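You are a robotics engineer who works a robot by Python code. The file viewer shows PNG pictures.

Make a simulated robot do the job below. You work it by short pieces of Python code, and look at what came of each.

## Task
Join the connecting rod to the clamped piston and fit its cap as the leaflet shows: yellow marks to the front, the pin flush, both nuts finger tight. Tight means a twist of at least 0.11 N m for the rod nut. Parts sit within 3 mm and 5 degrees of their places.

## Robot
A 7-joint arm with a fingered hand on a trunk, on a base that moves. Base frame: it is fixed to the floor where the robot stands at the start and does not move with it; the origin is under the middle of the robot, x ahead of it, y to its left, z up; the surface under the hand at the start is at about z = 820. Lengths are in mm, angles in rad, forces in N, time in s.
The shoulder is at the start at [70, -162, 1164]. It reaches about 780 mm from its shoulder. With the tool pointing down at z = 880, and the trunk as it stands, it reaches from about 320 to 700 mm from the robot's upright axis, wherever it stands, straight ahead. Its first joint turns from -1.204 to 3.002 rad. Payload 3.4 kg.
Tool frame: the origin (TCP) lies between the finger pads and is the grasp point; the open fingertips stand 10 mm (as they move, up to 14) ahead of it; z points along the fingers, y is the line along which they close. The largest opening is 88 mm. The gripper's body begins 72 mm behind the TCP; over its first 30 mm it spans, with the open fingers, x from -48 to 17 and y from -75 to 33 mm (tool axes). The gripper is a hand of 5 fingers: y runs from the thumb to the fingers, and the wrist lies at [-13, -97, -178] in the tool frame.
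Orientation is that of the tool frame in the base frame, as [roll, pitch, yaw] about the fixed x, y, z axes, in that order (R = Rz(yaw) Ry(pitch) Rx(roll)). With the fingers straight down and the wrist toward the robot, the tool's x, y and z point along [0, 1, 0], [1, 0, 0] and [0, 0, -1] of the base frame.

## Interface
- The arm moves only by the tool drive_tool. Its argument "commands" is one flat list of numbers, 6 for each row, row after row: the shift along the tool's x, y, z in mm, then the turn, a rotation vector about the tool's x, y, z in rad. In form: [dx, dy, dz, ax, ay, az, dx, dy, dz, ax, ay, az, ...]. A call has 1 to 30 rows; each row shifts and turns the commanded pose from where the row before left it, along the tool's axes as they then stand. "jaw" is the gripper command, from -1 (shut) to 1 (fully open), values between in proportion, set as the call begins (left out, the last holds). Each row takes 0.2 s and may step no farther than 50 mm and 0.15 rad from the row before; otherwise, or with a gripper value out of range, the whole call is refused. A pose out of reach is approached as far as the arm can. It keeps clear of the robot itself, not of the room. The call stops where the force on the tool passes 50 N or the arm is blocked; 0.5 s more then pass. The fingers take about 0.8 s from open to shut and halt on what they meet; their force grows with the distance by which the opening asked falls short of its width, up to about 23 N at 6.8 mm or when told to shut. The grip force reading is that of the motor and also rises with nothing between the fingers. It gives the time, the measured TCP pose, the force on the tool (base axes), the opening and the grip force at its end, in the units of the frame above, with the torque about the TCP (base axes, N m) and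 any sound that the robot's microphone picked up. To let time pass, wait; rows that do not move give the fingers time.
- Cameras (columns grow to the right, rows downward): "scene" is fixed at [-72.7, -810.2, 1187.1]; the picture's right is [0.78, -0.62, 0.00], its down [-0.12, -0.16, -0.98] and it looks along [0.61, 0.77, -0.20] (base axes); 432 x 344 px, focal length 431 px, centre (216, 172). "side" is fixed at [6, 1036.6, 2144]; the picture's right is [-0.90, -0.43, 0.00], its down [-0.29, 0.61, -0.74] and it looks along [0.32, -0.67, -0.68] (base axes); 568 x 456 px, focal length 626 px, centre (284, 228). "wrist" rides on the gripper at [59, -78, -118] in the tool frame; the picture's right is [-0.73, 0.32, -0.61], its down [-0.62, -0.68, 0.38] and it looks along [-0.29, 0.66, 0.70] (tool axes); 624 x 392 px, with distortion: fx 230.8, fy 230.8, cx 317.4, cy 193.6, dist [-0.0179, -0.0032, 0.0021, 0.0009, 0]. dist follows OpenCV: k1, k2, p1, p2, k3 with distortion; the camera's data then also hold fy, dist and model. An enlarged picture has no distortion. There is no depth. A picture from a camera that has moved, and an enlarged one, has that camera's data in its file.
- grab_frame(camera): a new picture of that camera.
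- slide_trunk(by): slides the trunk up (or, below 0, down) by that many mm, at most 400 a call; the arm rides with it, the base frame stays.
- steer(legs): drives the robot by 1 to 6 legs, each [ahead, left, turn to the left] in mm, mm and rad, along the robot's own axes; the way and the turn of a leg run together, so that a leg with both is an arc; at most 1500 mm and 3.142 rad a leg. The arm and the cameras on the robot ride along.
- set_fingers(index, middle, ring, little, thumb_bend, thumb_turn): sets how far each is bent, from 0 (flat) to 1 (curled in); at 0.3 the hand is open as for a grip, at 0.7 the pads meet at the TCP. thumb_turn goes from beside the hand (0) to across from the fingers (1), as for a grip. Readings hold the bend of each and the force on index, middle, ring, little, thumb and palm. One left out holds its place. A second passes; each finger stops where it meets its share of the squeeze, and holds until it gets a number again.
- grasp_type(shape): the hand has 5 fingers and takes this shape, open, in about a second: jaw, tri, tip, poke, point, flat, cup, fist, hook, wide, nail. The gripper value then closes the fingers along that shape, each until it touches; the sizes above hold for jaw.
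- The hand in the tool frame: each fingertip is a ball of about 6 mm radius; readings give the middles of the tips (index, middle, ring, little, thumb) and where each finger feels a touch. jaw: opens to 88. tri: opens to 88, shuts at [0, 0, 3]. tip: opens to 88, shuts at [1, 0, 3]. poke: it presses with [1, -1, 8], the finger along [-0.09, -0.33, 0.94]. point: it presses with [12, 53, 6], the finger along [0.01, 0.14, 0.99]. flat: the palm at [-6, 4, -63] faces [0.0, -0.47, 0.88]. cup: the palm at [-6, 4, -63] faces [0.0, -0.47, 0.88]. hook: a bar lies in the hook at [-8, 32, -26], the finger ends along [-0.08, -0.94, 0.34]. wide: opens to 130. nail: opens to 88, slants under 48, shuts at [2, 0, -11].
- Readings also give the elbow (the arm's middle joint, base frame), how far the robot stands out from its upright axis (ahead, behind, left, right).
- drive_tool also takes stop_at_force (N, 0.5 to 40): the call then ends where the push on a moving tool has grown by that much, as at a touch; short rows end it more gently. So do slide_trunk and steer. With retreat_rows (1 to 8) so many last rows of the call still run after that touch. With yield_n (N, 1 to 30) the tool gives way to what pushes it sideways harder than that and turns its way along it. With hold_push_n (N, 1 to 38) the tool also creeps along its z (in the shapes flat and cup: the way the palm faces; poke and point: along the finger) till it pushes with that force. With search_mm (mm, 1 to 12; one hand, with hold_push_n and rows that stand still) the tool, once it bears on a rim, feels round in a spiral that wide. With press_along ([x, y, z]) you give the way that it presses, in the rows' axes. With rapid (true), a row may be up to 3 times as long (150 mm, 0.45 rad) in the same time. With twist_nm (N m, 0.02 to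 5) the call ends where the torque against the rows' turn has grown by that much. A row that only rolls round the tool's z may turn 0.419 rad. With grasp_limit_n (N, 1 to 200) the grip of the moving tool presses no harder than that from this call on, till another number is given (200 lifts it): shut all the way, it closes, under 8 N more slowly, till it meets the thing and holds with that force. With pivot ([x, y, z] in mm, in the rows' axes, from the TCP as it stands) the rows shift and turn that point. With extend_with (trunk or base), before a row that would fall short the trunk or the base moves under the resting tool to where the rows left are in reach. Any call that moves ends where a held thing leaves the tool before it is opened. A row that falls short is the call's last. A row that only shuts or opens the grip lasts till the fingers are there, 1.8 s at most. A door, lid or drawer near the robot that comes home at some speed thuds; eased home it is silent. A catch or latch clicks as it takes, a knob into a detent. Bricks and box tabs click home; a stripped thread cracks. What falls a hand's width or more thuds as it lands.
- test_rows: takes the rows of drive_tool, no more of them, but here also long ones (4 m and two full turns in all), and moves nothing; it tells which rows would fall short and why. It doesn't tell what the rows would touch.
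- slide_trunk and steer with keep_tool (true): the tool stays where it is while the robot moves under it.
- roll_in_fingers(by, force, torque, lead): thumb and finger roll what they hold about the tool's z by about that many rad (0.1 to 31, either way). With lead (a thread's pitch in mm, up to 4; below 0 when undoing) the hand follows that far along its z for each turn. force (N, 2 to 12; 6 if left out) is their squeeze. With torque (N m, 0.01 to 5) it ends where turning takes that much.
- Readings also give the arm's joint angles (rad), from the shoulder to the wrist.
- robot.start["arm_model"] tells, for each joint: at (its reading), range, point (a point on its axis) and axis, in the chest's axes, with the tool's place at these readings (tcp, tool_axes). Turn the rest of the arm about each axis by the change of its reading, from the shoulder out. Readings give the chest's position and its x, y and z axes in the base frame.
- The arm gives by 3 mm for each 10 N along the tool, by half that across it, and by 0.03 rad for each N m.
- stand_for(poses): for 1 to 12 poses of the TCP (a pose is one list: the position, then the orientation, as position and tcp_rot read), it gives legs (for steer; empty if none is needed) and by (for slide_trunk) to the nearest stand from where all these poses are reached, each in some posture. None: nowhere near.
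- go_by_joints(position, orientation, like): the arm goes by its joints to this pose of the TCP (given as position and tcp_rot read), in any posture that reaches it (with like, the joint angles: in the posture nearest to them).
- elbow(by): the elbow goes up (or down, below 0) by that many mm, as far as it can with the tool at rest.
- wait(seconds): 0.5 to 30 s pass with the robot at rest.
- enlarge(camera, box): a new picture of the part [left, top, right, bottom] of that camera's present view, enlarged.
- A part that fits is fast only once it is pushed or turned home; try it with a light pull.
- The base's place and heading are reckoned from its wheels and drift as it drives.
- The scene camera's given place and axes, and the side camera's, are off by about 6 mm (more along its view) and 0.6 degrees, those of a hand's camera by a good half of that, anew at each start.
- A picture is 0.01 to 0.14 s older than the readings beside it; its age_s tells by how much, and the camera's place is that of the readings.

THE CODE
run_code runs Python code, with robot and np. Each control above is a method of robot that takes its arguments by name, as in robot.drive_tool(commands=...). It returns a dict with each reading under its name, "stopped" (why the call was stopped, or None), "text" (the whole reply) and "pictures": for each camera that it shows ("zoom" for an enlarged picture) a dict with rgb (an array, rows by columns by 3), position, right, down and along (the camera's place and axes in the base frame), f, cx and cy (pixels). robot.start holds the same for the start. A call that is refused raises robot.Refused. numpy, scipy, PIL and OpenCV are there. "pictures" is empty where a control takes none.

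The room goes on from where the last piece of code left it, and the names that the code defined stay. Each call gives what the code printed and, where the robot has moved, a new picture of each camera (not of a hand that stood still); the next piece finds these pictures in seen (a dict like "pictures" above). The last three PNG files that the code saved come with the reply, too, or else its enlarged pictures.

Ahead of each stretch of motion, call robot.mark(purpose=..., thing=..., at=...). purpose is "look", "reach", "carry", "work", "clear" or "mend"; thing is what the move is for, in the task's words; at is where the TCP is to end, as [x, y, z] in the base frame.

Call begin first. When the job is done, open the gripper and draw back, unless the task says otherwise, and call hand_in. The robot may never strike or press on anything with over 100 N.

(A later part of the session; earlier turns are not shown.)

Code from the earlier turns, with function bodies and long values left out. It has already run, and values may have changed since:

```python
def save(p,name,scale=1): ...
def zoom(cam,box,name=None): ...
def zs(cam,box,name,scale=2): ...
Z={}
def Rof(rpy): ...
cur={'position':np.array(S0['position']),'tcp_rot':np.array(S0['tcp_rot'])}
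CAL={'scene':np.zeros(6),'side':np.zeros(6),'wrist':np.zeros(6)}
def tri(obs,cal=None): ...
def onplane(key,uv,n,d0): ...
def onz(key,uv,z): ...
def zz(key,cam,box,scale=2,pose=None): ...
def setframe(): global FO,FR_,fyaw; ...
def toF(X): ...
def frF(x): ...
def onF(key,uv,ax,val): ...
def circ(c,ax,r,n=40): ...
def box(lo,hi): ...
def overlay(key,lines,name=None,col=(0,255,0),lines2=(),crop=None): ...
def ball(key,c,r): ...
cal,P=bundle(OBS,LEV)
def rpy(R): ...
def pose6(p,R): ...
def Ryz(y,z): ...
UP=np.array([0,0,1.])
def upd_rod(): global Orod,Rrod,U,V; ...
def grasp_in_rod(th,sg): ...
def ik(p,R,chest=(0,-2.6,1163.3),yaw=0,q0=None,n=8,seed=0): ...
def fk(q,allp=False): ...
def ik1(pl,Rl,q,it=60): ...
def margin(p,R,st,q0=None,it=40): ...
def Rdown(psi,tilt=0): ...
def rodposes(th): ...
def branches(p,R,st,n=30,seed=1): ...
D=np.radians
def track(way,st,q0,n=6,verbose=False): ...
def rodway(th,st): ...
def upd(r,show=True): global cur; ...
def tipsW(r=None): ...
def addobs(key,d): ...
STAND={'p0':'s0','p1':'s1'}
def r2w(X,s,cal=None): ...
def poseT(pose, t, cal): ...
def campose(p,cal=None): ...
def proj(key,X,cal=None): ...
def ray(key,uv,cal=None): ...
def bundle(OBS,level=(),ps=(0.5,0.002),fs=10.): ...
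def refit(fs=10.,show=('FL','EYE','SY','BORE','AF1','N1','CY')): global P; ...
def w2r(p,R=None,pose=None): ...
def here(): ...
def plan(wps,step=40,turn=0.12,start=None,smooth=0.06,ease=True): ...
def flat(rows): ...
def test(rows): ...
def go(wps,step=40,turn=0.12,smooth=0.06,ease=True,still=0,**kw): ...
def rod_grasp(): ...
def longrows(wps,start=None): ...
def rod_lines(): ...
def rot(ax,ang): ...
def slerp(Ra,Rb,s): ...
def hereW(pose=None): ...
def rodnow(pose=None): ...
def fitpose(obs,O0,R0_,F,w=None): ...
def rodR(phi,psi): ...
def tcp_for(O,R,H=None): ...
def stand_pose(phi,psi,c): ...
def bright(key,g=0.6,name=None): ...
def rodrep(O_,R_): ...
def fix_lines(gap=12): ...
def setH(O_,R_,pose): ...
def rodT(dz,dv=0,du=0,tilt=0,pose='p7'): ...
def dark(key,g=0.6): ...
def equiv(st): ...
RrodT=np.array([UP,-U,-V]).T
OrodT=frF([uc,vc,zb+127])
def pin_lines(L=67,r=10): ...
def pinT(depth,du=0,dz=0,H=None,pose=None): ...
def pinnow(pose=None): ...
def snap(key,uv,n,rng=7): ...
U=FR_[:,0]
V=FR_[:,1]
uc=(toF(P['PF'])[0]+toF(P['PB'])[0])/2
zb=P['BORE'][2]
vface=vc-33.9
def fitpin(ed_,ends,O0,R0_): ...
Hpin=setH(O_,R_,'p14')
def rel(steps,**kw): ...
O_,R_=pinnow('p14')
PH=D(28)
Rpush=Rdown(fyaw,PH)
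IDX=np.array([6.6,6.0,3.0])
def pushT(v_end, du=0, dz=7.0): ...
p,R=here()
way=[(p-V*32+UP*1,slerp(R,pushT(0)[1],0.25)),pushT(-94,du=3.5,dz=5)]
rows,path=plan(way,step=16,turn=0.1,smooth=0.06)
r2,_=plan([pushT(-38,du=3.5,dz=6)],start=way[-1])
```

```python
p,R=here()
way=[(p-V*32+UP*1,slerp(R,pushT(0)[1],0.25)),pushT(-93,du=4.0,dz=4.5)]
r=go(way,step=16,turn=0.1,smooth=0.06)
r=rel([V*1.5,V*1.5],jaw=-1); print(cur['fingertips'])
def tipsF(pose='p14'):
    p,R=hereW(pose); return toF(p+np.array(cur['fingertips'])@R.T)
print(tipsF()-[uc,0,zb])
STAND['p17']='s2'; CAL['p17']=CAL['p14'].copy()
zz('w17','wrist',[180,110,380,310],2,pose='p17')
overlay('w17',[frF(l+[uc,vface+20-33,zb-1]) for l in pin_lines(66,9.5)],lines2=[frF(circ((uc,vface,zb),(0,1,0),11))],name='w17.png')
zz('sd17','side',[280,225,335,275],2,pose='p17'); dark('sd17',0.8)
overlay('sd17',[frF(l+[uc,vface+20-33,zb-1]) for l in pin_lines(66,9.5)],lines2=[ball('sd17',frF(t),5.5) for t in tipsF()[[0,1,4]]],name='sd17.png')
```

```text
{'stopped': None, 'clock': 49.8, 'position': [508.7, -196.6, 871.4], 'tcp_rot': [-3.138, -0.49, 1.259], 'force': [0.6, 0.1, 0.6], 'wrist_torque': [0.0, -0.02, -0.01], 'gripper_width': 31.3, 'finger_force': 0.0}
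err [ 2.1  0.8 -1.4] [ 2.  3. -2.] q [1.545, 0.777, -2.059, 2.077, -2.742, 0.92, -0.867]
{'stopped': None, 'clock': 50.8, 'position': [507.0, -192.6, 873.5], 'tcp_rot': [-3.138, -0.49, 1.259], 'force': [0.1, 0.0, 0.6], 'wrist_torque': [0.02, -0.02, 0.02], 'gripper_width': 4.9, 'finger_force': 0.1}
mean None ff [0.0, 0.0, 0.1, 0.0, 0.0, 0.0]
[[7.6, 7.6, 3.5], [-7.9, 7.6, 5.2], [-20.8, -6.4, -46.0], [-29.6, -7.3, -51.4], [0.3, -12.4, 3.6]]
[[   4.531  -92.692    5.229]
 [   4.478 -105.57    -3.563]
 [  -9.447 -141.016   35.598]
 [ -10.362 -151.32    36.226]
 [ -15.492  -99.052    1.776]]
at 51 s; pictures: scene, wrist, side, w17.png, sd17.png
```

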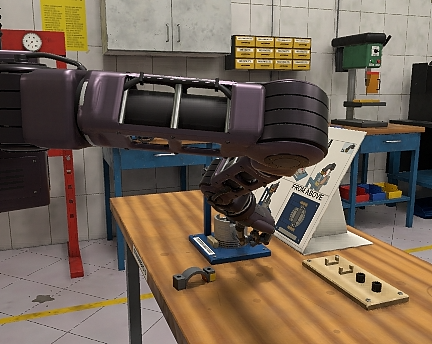

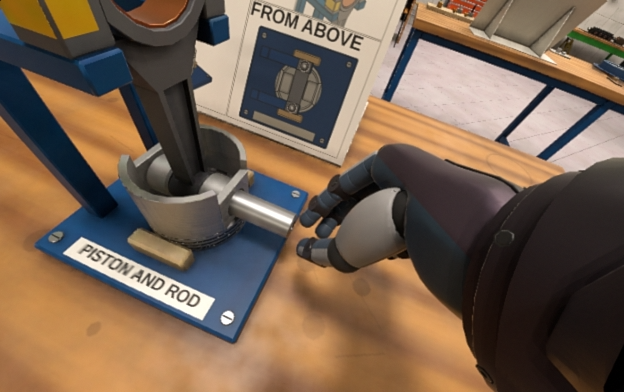

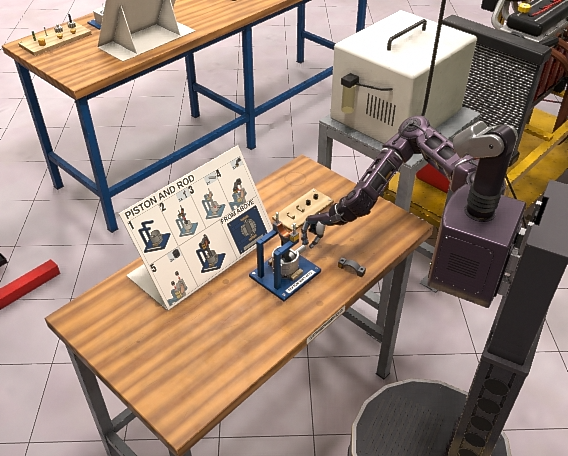

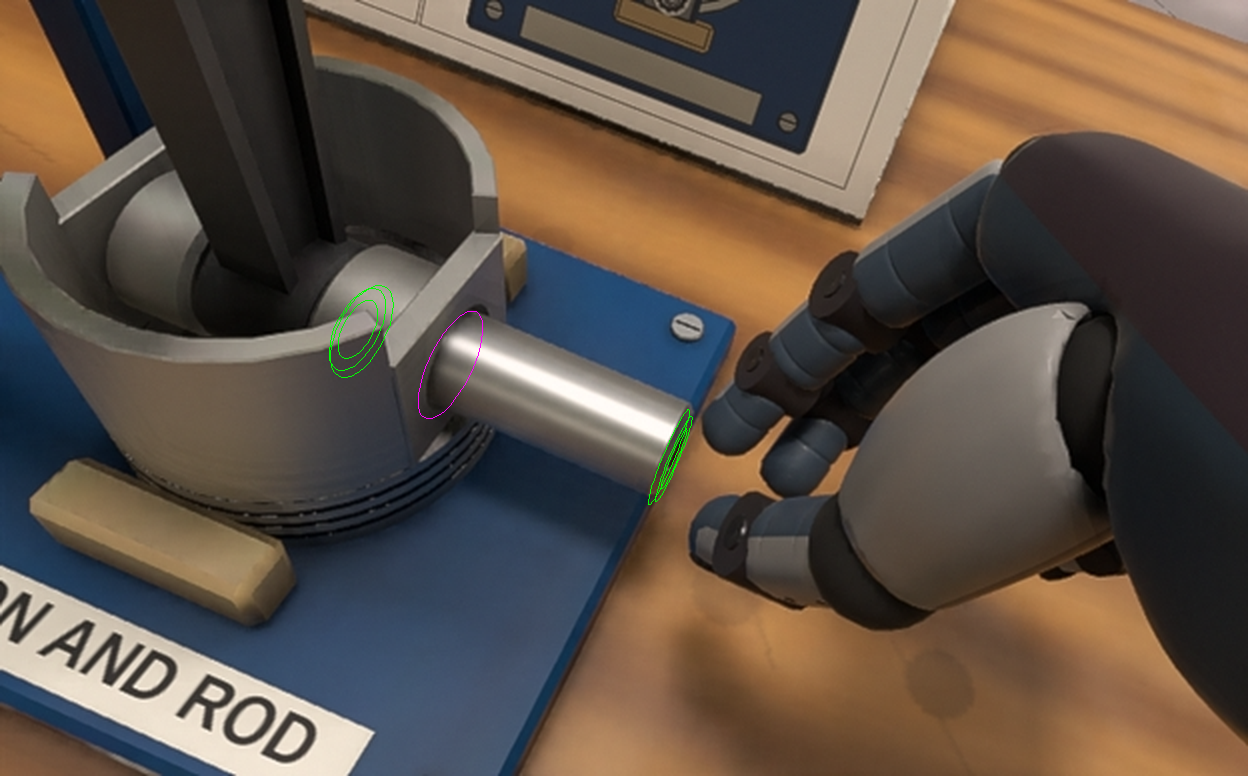

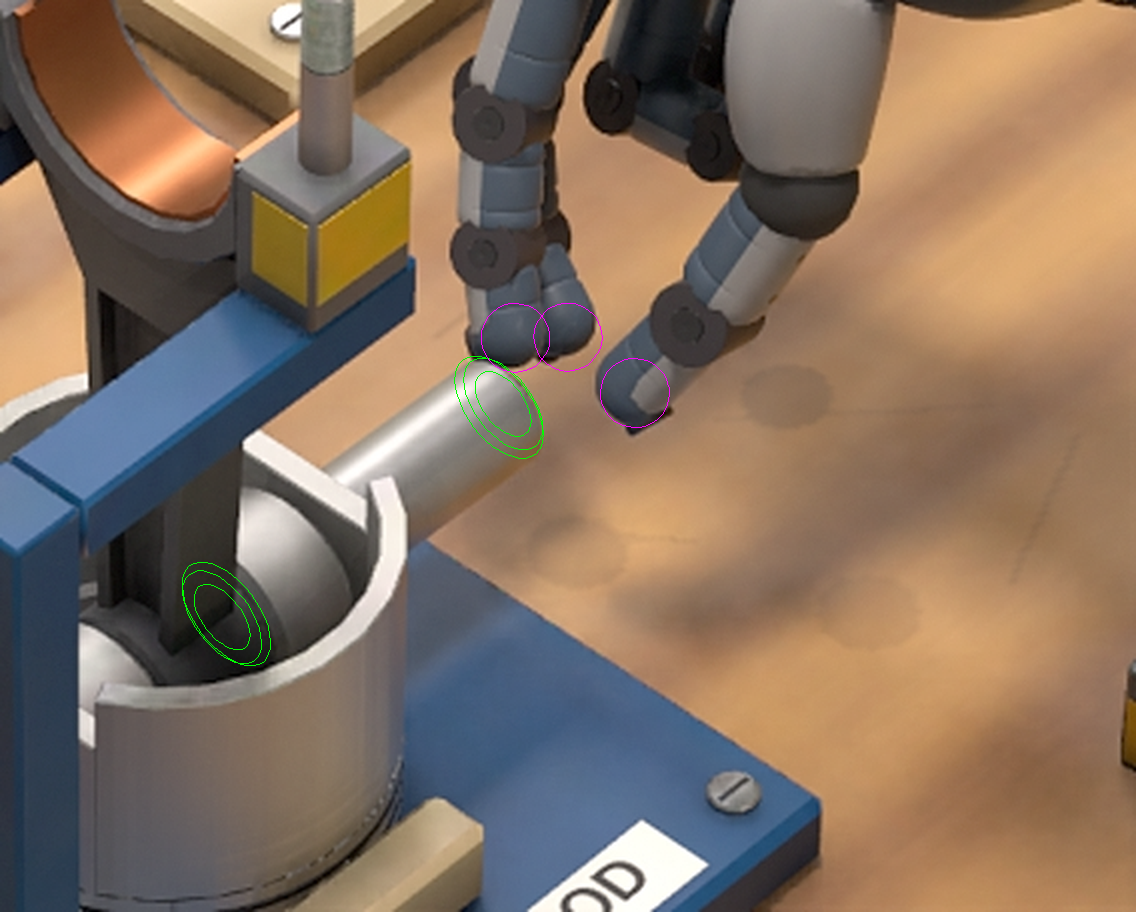

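```python
r=rel([V*2-UP*0.6,V*3,V*3]+[V*4.7]*8,stop_at_force=10)
print(cur['fingertips']); print(tipsF()-[uc,0,zb])
STAND['p18']='s2'; CAL['p18']=CAL['p14'].copy()
vend=tipsF()[0,1]+5.5; print('rear end at',vend,'face',vface)
zz('w18','wrist',[180,110,380,310],2,pose='p18')
overlay('w18',[frF(l+[uc,vend+33,zb]) for l in pin_lines(66,9.5)],lines2=[frF(circ((uc,vface,zb),(0,1,0),11))],name='w18.png')
zz('sd18','side',[255,215,325,280],2,pose='p18'); dark('sd18',0.8)
overlay('sd18',[l@RrodT.T+OrodT for l in rod_lines()],name='sd18.png')
```

```text
{'stopped': None, 'clock': 53.4, 'position': [522.4, -149.3, 871.2], 'tcp_rot': [-3.138, -0.49, 1.259], 'force': [-0.3, -1.1, 1.0], 'wrist_torque': [0.01, 0.01, 0.03], 'gripper_width': 0.0, 'finger_force': 17.7}
mean None ff [0.0, 0.0, 0.0, 0.0, 0.1, 0.0]
[[6.1, -0.2, 2.6], [-7.3, -2.1, 1.3], [-21.0, -3.9, -54.9], [-31.0, -5.5, -59.2], [0.4, 3.0, -0.8]]
[[  -1.741  -48.494    3.044]
 [  -3.681  -60.927   -2.106]
 [  -5.397  -99.452   41.048]
 [  -7.019 -110.296   40.144]
 [   1.448  -55.129    3.352]]
rear end at -42.994330805134 face -38.83989928407397
at 53 s; pictures: scene, wrist, side, w18.png, sd18.png
```

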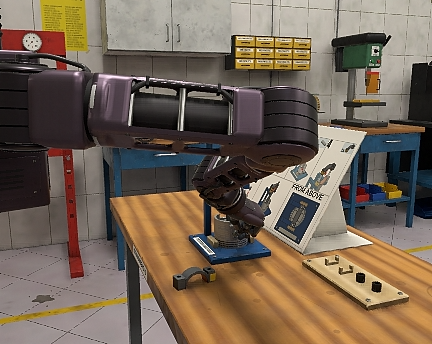

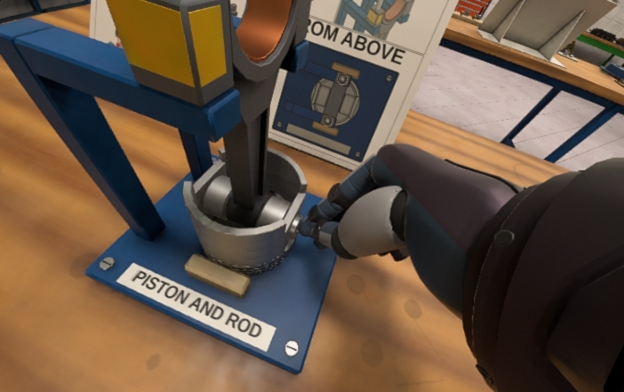

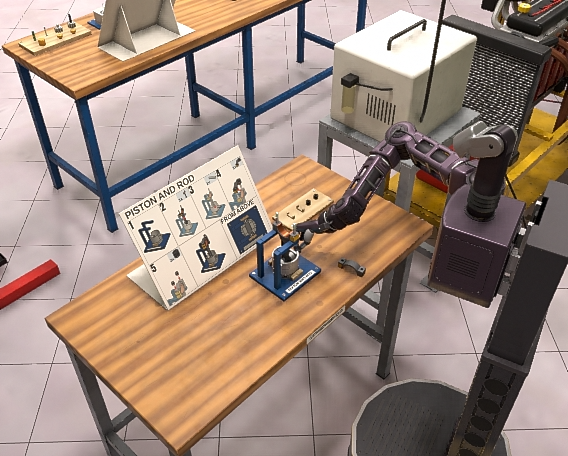

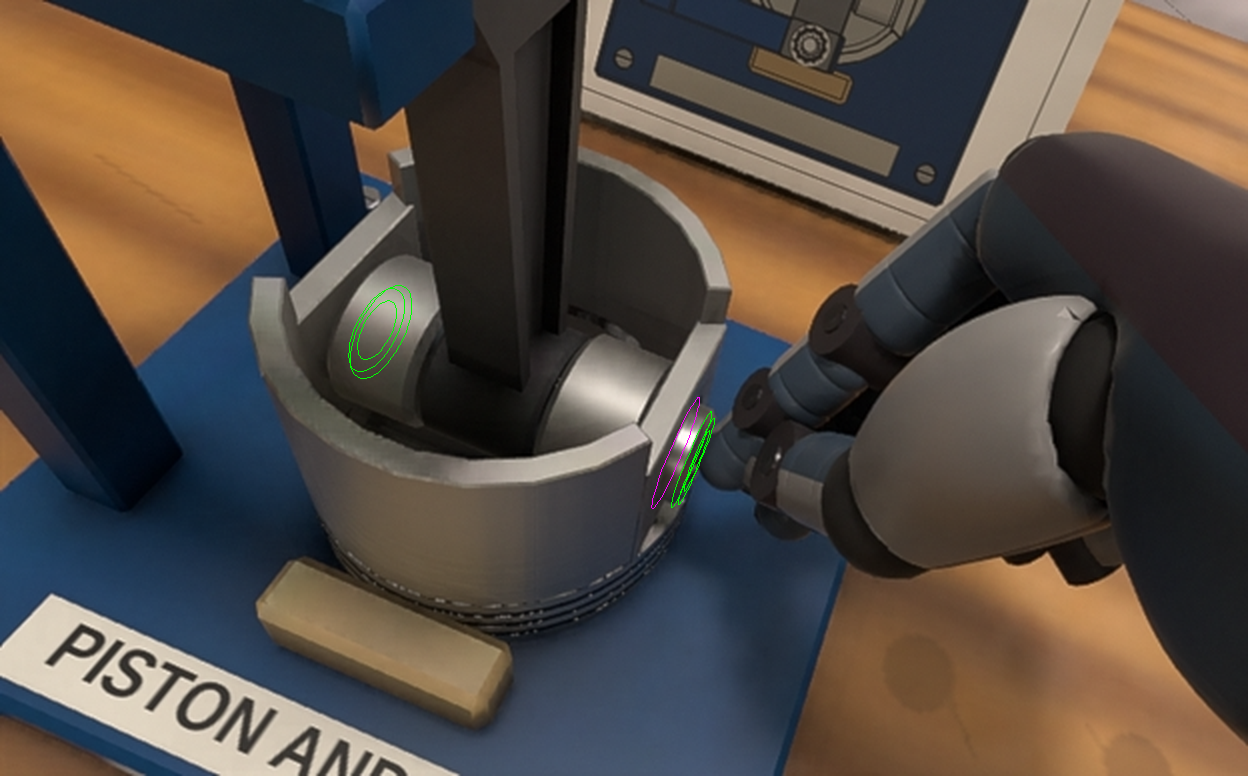

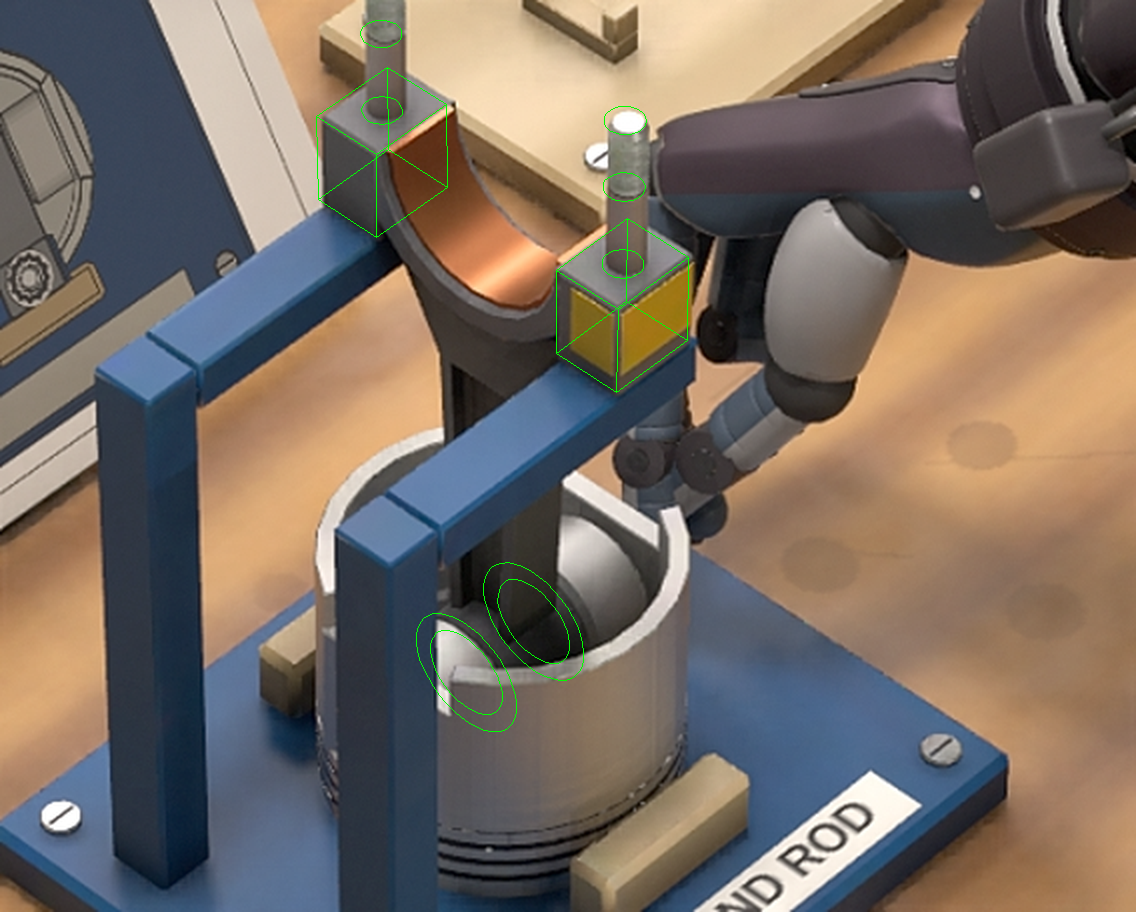

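```python
zz('w18b','wrist',[265,195,325,255],2,pose='p18'); dark('w18b',0.7)
overlay('w18b',[frF(circ((uc,vface-4,zb),(0,1,0),8.3)),frF(circ((uc,vface-2.8,zb),(0,1,0),9.5))],lines2=[frF(circ((uc,vface,zb),(0,1,0),11))],name='o_w18b.png'); save(Z['w18b'],'w18b.png',2)
zz('sc18','scene',[222,215,258,245],3,pose='p18'); dark('sc18',0.5); save(Z['sc18'],'sc18.png',3)
```

```text
at 53 s; pictures: o_w18b.png, w18b.png, sc18.png
```

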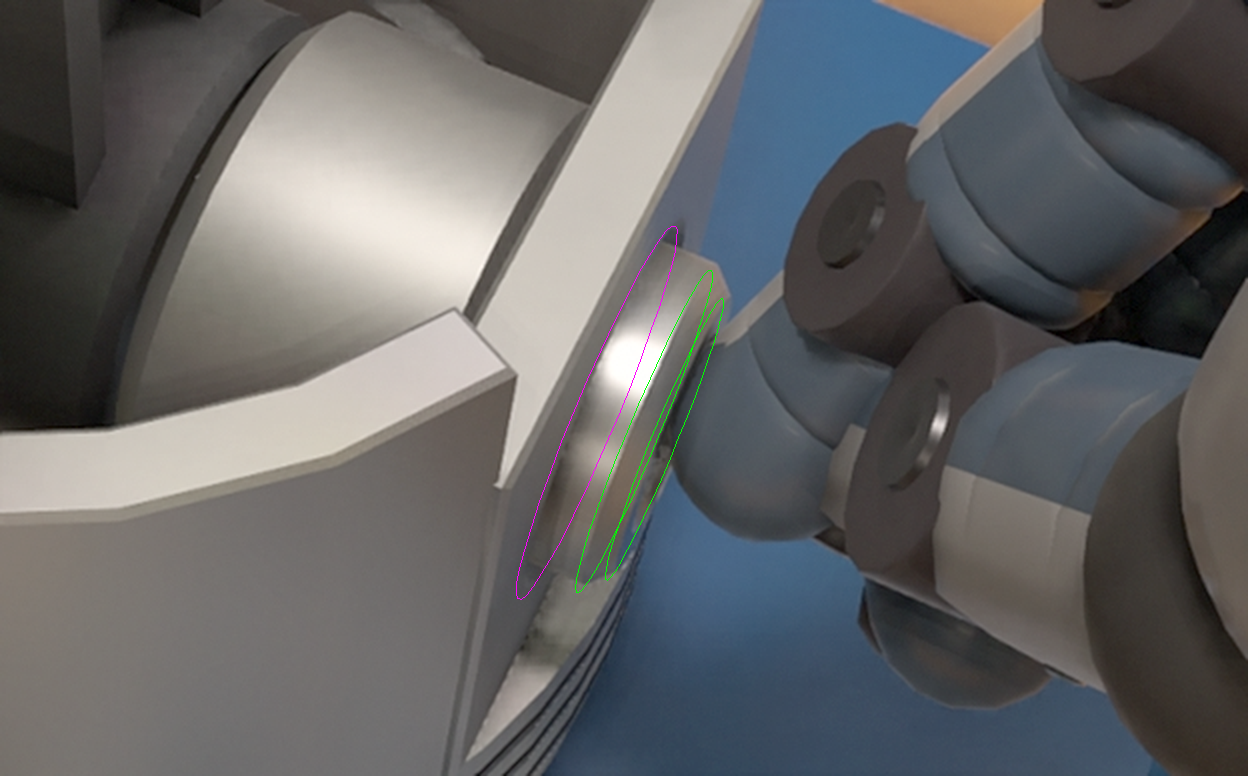

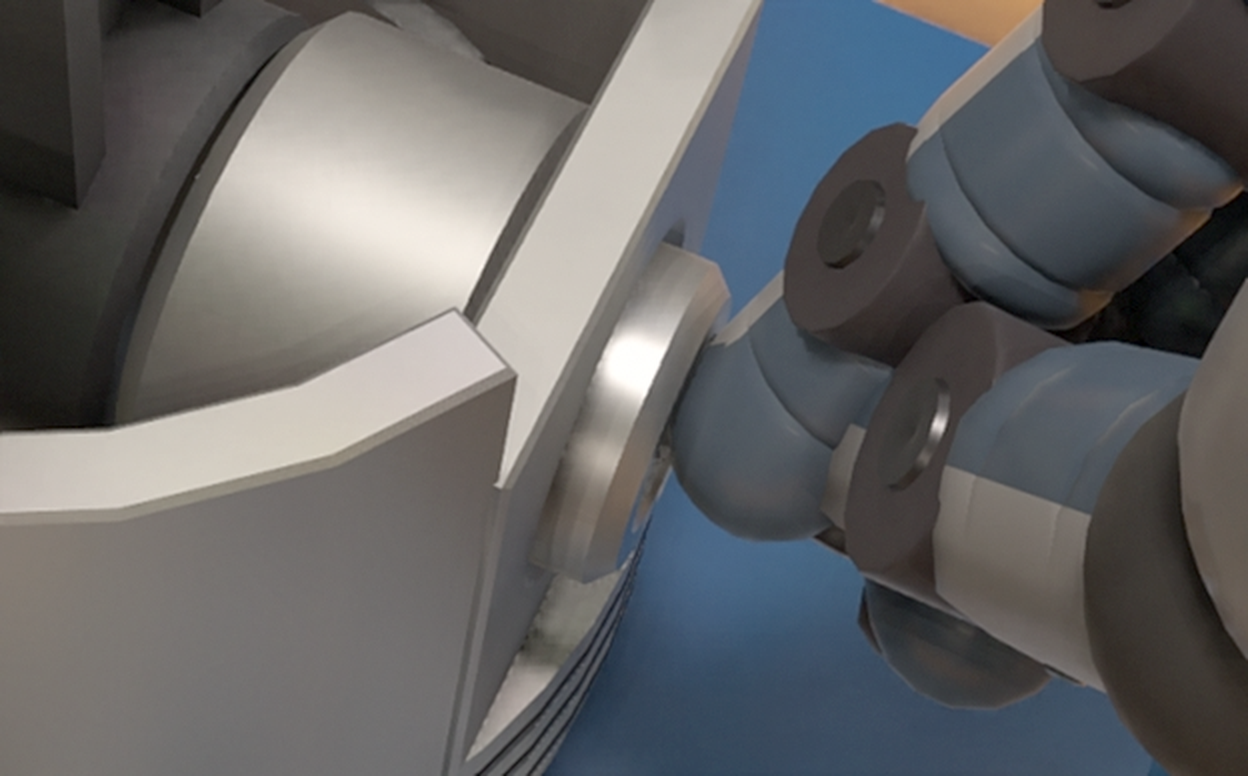

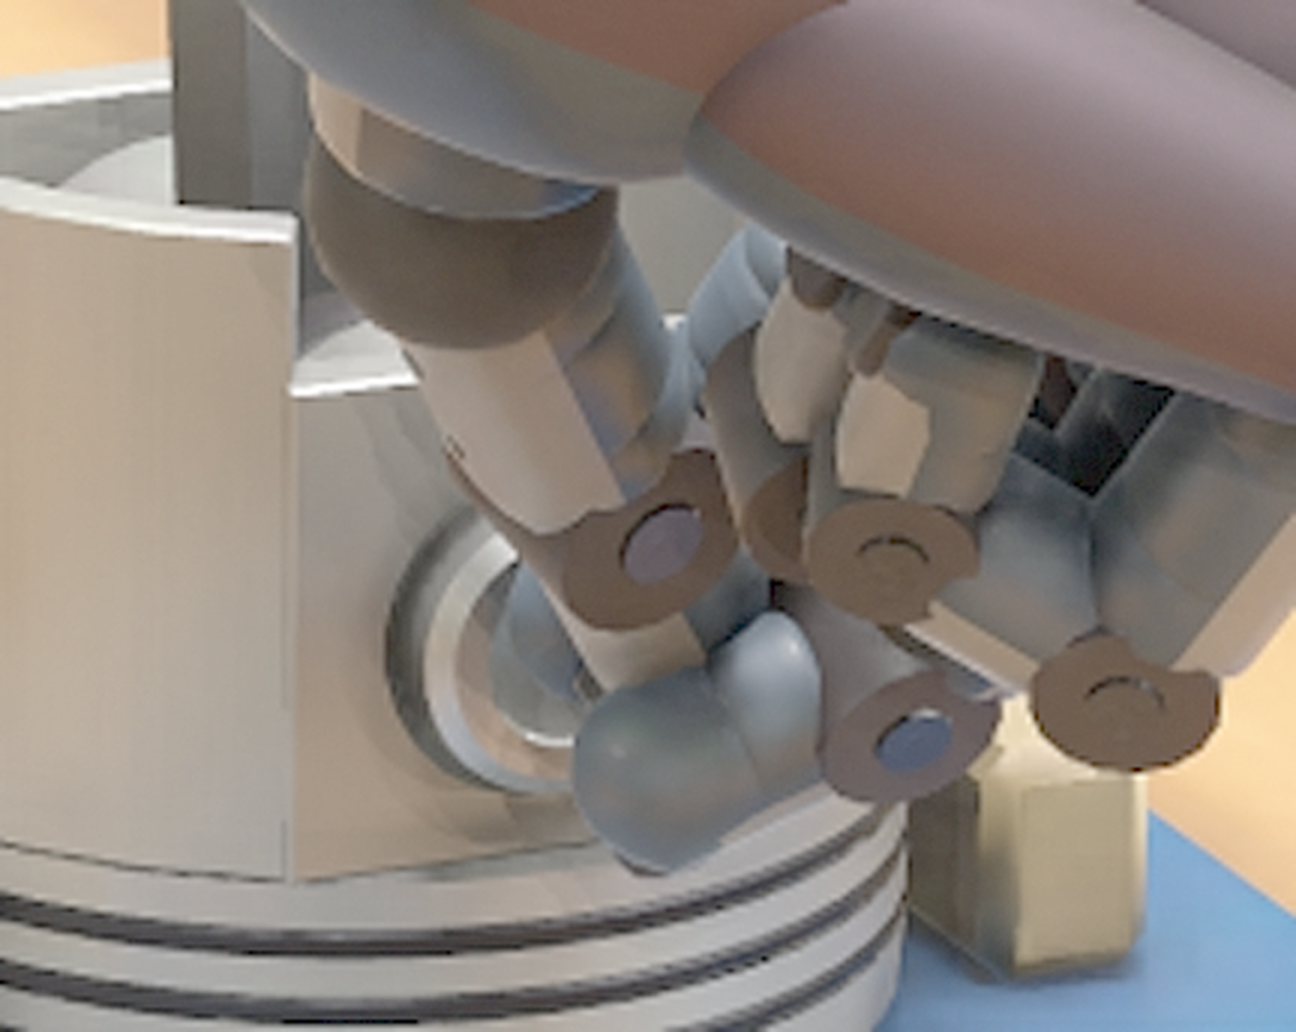

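```python
r=rel([V*1.6,V*1.5,V*1.0,V*0.5,V*0,V*0],stop_at_force=8)
print(tipsF()-[uc,0,zb]); print(r['text'][-300:])
STAND['p19']='s2'; CAL['p19']=CAL['p14'].copy()
zz('w19b','wrist',[265,195,325,255],2,pose='p19'); dark('w19b',0.7); save(Z['w19b'],'w19b.png',2)
zz('sc19','scene',[222,215,258,245],3,pose='p19'); dark('sc19',0.5); save(Z['sc19'],'sc19.png',3)
```

```text
{'stopped': None, 'clock': 54.7, 'position': [524.8, -145.5, 872.7], 'tcp_rot': [-3.138, -0.49, 1.259], 'force': [1.0, -0.6, 0.2], 'wrist_torque': [0.0, 0.01, 0.0], 'gripper_width': 0.0, 'finger_force': 18.0}
mean [0.31, -0.17, 0.03] ff [0.1, 0.0, 0.1, 0.0, 0.0, 0.0]
[[  -0.608  -44.145    4.544]
 [  -2.548  -56.578   -0.606]
 [  -4.264  -95.103   42.548]
 [  -5.886 -105.947   41.644]
 [   2.582  -50.78     4.852]]
rn about the tool's z of: [6.283, -2.443]
trunk travel left (down, up): [-646.0, 294.0]
robot x, y, heading: [9.6, -99.9, -0.051]
stands out: [544.0, 261.0, 261.0, 388.0]
chest position: [14.3, -102.4, 1159.4]
chest axes: [[0.9987, -0.0518, -0.0009], [0.0519, 0.9987, 0.0015], [0.0008, -0.0015, 1.0]]
at 55 s; pictures: scene, wrist, side, w19b.png, sc19.png
```

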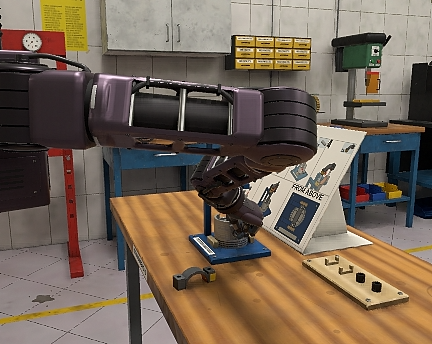

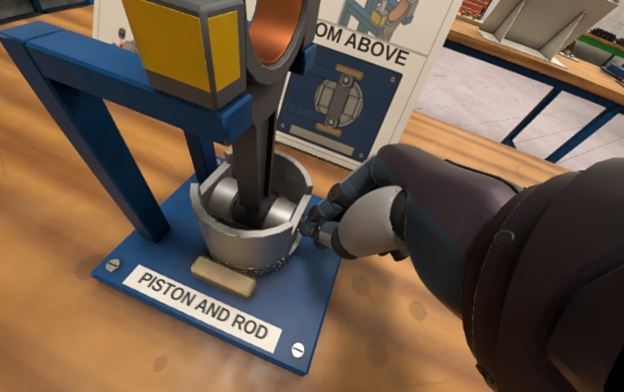

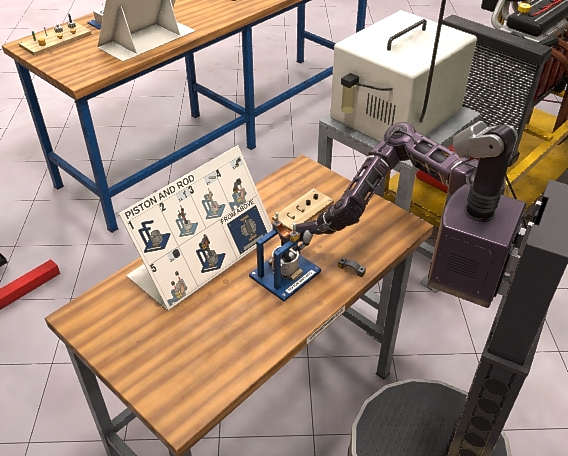

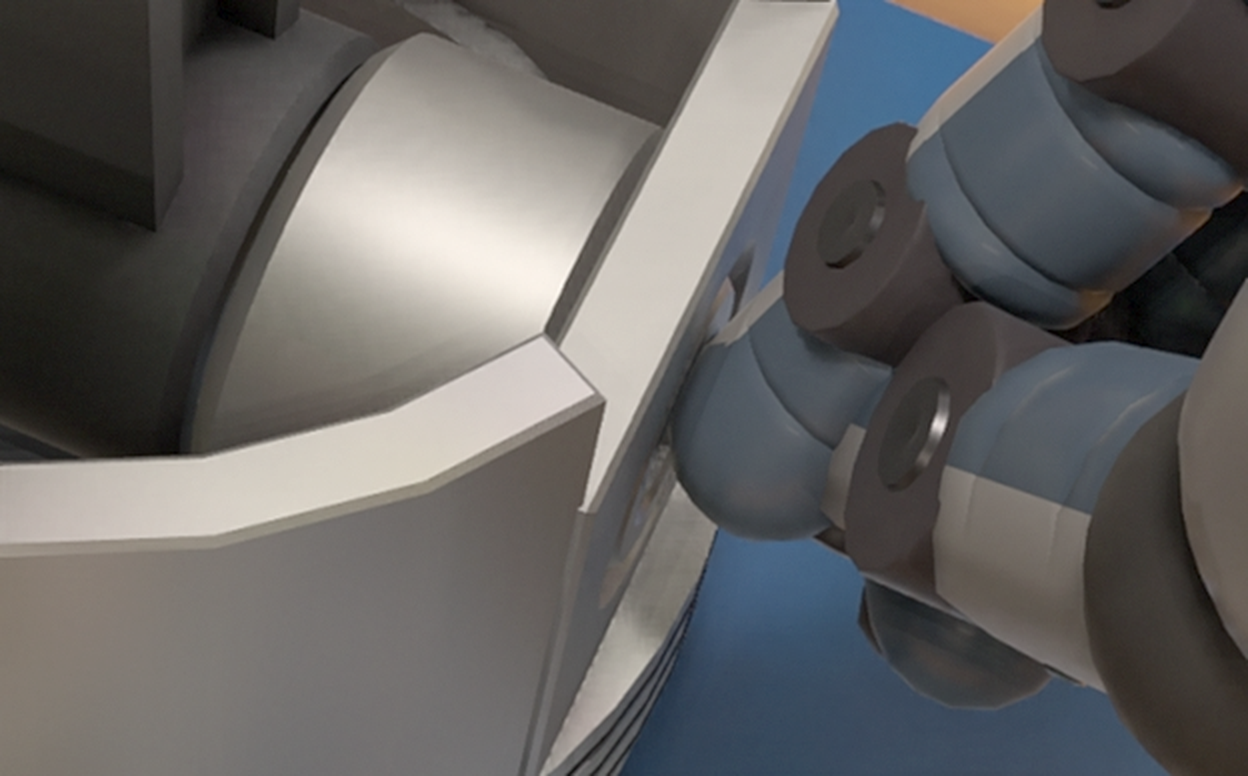

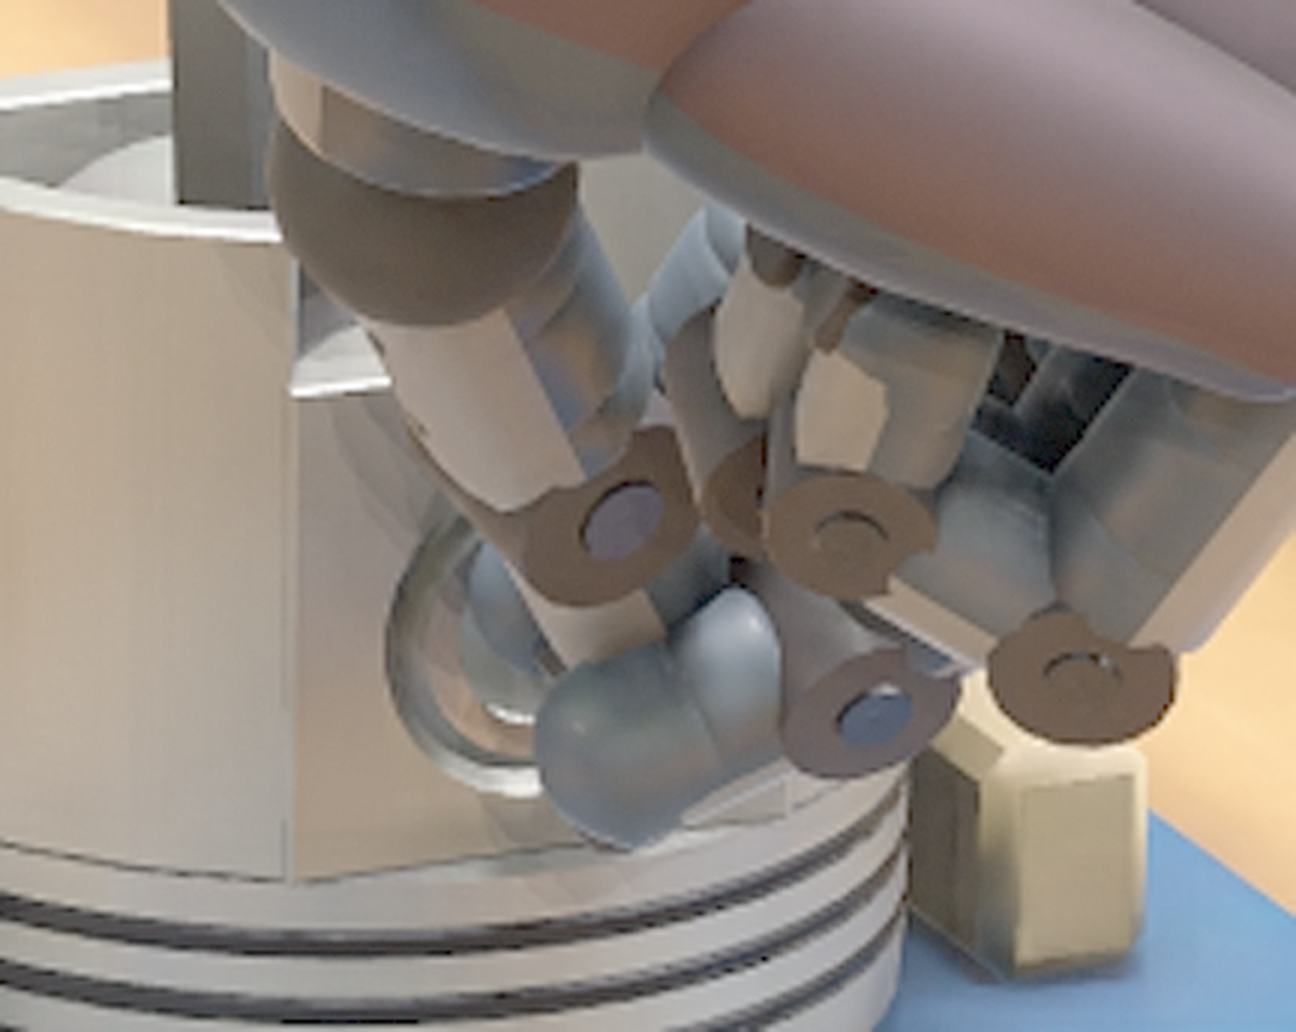

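```python
def cap_lines(h=20.5):
    L=[]
    for s in(1,-1):
        L+=box((s*32-8,-10,0),(s*32+8,10,h)); L+=[circ((s*32,0,h),UP,4.6)]
    t=np.linspace(0,np.pi,30)
    for y in(-10,10):
        for r_ in(23.5,29): L.append(np.c_[r_*np.cos(t),np.full(30,y),r_*np.sin(t)])
    return L
xc=P['CY']-P['CN']; xc[2]=0; print(np.linalg.norm(xc)); xc/=np.linalg.norm(xc)
Rcap=np.array([xc,np.cross(UP,xc),UP]).T; Ocap=(P['CY']+P['CN'])/2-UP*20.5; print(Ocap,np.degrees(np.arctan2(xc[1],xc[0])))
overlay('sc_cap',[l@Rcap.T+Ocap for l in cap_lines()]); overlay('sd_cap',[l@Rcap.T+Ocap for l in cap_lines()])
psi_c=np.arctan2(xc[1],xc[0])-np.pi/2
cg,cR=w2r(Ocap+UP*27.8,Rdown(psi_c))
p,R=here()
way=[(p-V*28+UP*4,R),(cg+np.array([60,-5,70]),slerp(R,cR,0.65)),(cg+UP*32,cR)]
rows,path=plan(way,step=30,turn=0.13,smooth=0.06); r2,_=plan([(cg,cR)],start=way[-1]); test(np.r_[rows,r2])
for pp,RR in path: print(toF(pp).round(0),toF(pp+RR@np.array([59,-78,-118])).round(0),toF(pp+RR@np.array([-13,-97,-178])).round(0))
```

```text
63.98340016717275
[ 368.344 -193.963  822.395] -7.447910071714718
18 rows: every row is in reach
fingertips at the last pose, as now bent (base frame): [[374.0, -196.0, 847.0], [361.0, -193.0, 849.0], [348.0, -189.0, 905.0], [338.0, -187.0, 909.0], [368.0, -199.0, 851.0]]
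[  6. -51. 873.] [ -72.  -55. 1005.] [ -90. -147. 1024.]
[  5. -61. 874.] [ -72.  -63. 1007.] [ -92. -155. 1026.]
[  2. -75. 878.] [ -74.  -74. 1011.] [ -96. -164. 1031.]
[ -5. -86. 883.] [ -78.  -75. 1017.] [-107. -163. 1041.]
[-14. -94. 889.] [ -81.  -70. 1024.] [-120. -154. 1051.]
[ -23. -101.  894.] [ -84.  -65. 1031.] [-130. -143. 1062.]
[ -33. -107.  900.] [ -85.  -61. 1036.] [-139. -132. 1071.]
[ -42. -114.  905.] [ -84.  -58. 1041.] [-145. -121. 1080.]
[ -52. -121.  911.] [ -83.  -56. 1046.] [-149. -111. 1088.]
[ -61. -128.  915.] [ -81.  -55. 1049.] [-152. -101. 1095.]
[ -72. -133.  915.] [ -80.  -54. 1046.] [-154.  -90. 1096.]
[ -85. -137.  908.] [ -81.  -54. 1037.] [-156.  -79. 1090.]
[ -99. -140.  900.] [ -82.  -54. 1025.] [-158.  -69. 1081.]
[-113. -143.  891.] [ -82.  -56. 1013.] [-158.  -60. 1071.]
[-122. -146.  885.] [ -83.  -58. 1004.] [-158.  -56. 1064.]
[-126. -147.  882.] [ -83.  -59. 1000.] [-157.  -54. 1060.]
at 55 s; pictures: scene, wrist, side, o_sc_cap.png, o_sd_cap.png
```

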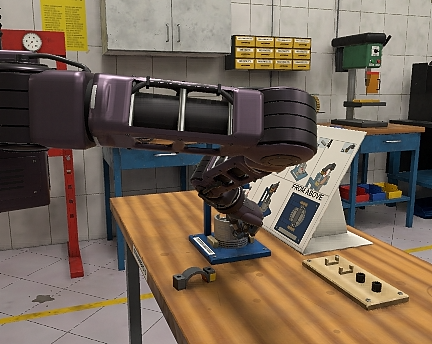

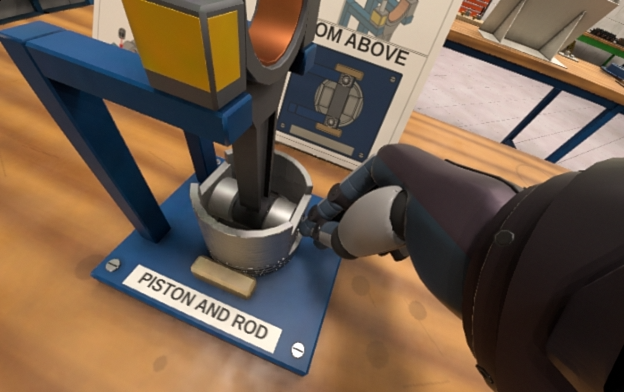

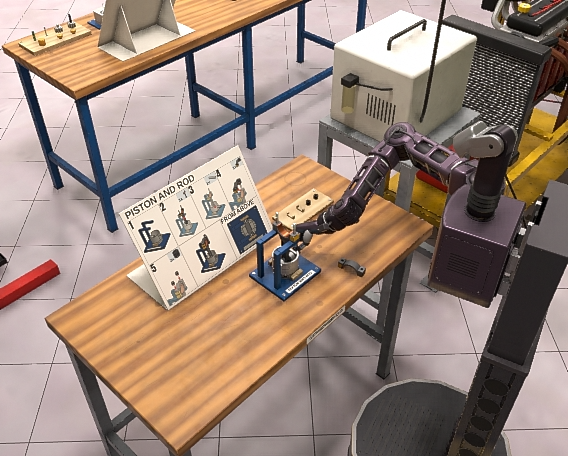

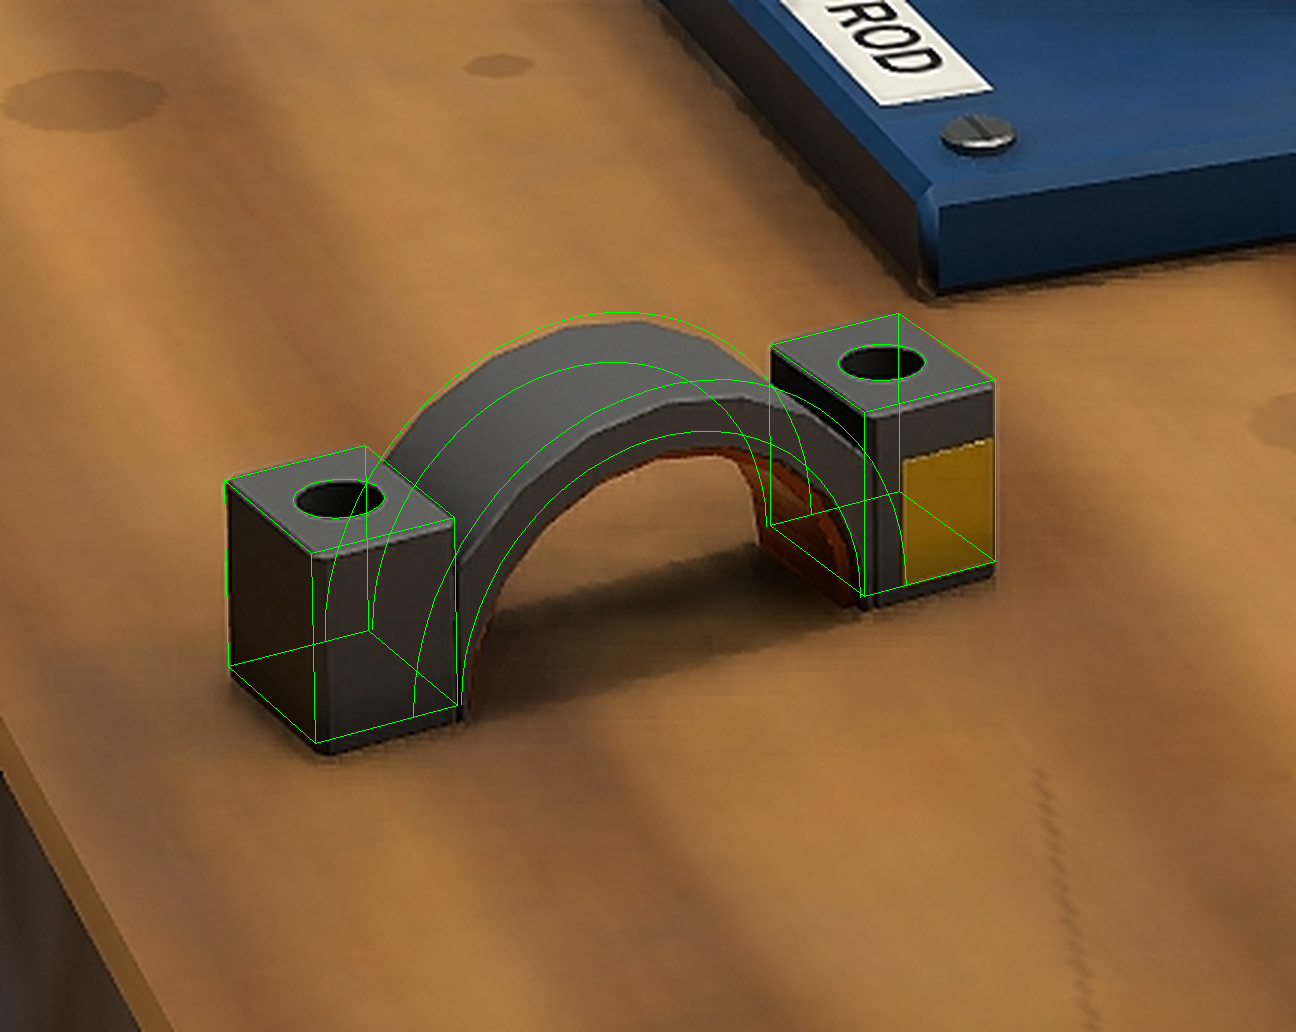

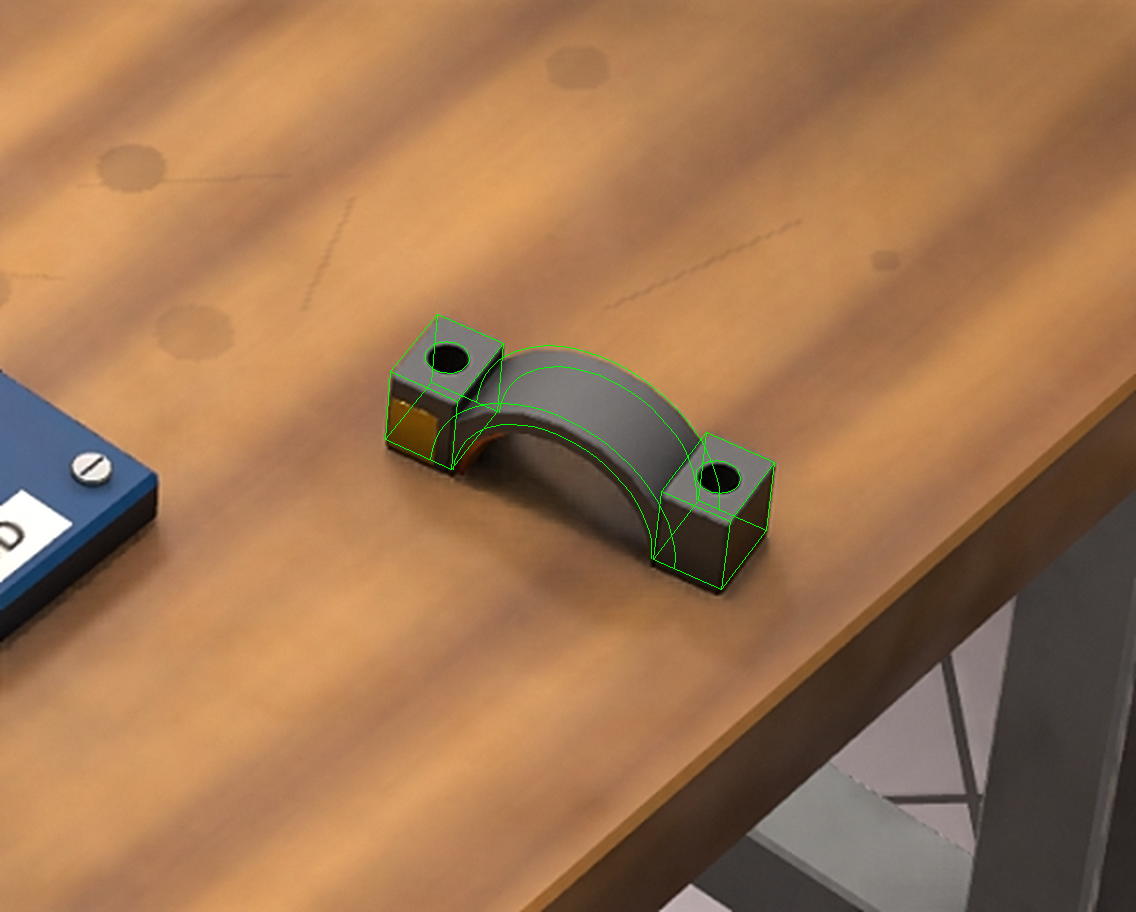

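```python
def cap_lines(h=22):
    L=[]
    for s in(1,-1):
        L+=box((s*32-8,-10.3,0),(s*32+8,10.3,h)); L+=[circ((s*32,0,h),UP,4.6)]
    t=np.linspace(0,np.pi,30)
    for y in(-10.3,10.3):
        for r_ in(23.3,29): L.append(np.c_[r_*np.cos(t),np.full(30,y),r_*np.sin(t)])
    return L
Ocap=(P['CY']+P['CN'])/2-UP*22
cg,cR=w2r(Ocap+UP*27.8,Rdown(psi_c))
robot.mark(purpose='reach',thing='rod cap',at=[float(x) for x in cg])
p,R=here()
way=[(p-V*28+UP*4,R),(cg+np.array([55,-5,60]),slerp(R,cR,0.68)),(cg+UP*26,cR)]
rows,path=plan(way,step=30,turn=0.13,smooth=0.06)
r=upd(robot.drive_tool(commands=flat(rows[:2])))
r=upd(robot.drive_tool(commands=flat(np.r_[rows[2:],np.zeros((1,6))]),jaw=-0.05))
print(here()[0]-way[-1][0],cur['joint angles'],cur['fingertips'])
STAND['p20']='s2'
zz('w20','wrist',[170,140,400,345],2,pose='p20')
overlay('w20',[l@Rcap.T+Ocap for l in cap_lines()],name='w20.png')
zz('sc20','scene',[160,225,260,300],3,pose='p20'); dark('sc20')
overlay('sc20',[ball('sc20',r2w(t,'s2'),5.5) for t in tipsW()[[0,1,4]]],lines2=[frF(circ((uc,vface,zb),(0,1,0),r_)) for r_ in(11,)],name='sc20.png')
zz('sc20b','scene',[222,215,258,245],3,pose='p20'); dark('sc20b',0.6)
overlay('sc20b',[frF(circ((uc,vface,zb),(0,1,0),r_)) for r_ in(11,8.2,5.8)],name='sc20b.png')
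```

```text
{'stopped': None, 'clock': 55.5, 'position': [511.1, -166.7, 876.3], 'tcp_rot': [-3.13, -0.474, 1.213], 'force': [0.1, -0.5, -0.5], 'wrist_torque': [-0.01, -0.01, -0.01], 'gripper_width': 0.0, 'finger_force': 17.8}
{'stopped': None, 'clock': 58.5, 'position': [368.5, -194.6, 875.5], 'tcp_rot': [-3.14, 0.0, -0.122], 'force': [0.3, -0.7, -0.3], 'wrist_torque': [0.01, -0.01, -0.01], 'gripper_width': 41.5, 'finger_force': 0.0}
[-1.217  0.781  0.799] [1.943, 0.021, -2.393, 2.016, -1.326, 1.323, 0.202] [[7.0, 26.4, 2.9], [-7.9, 27.7, 2.7], [-21.0, -6.5, -46.7], [-29.5, -7.3, -51.6], [0.4, -29.3, 3.5]]
at 59 s; pictures: scene, wrist, side, w20.png, sc20.png, sc20b.png
```

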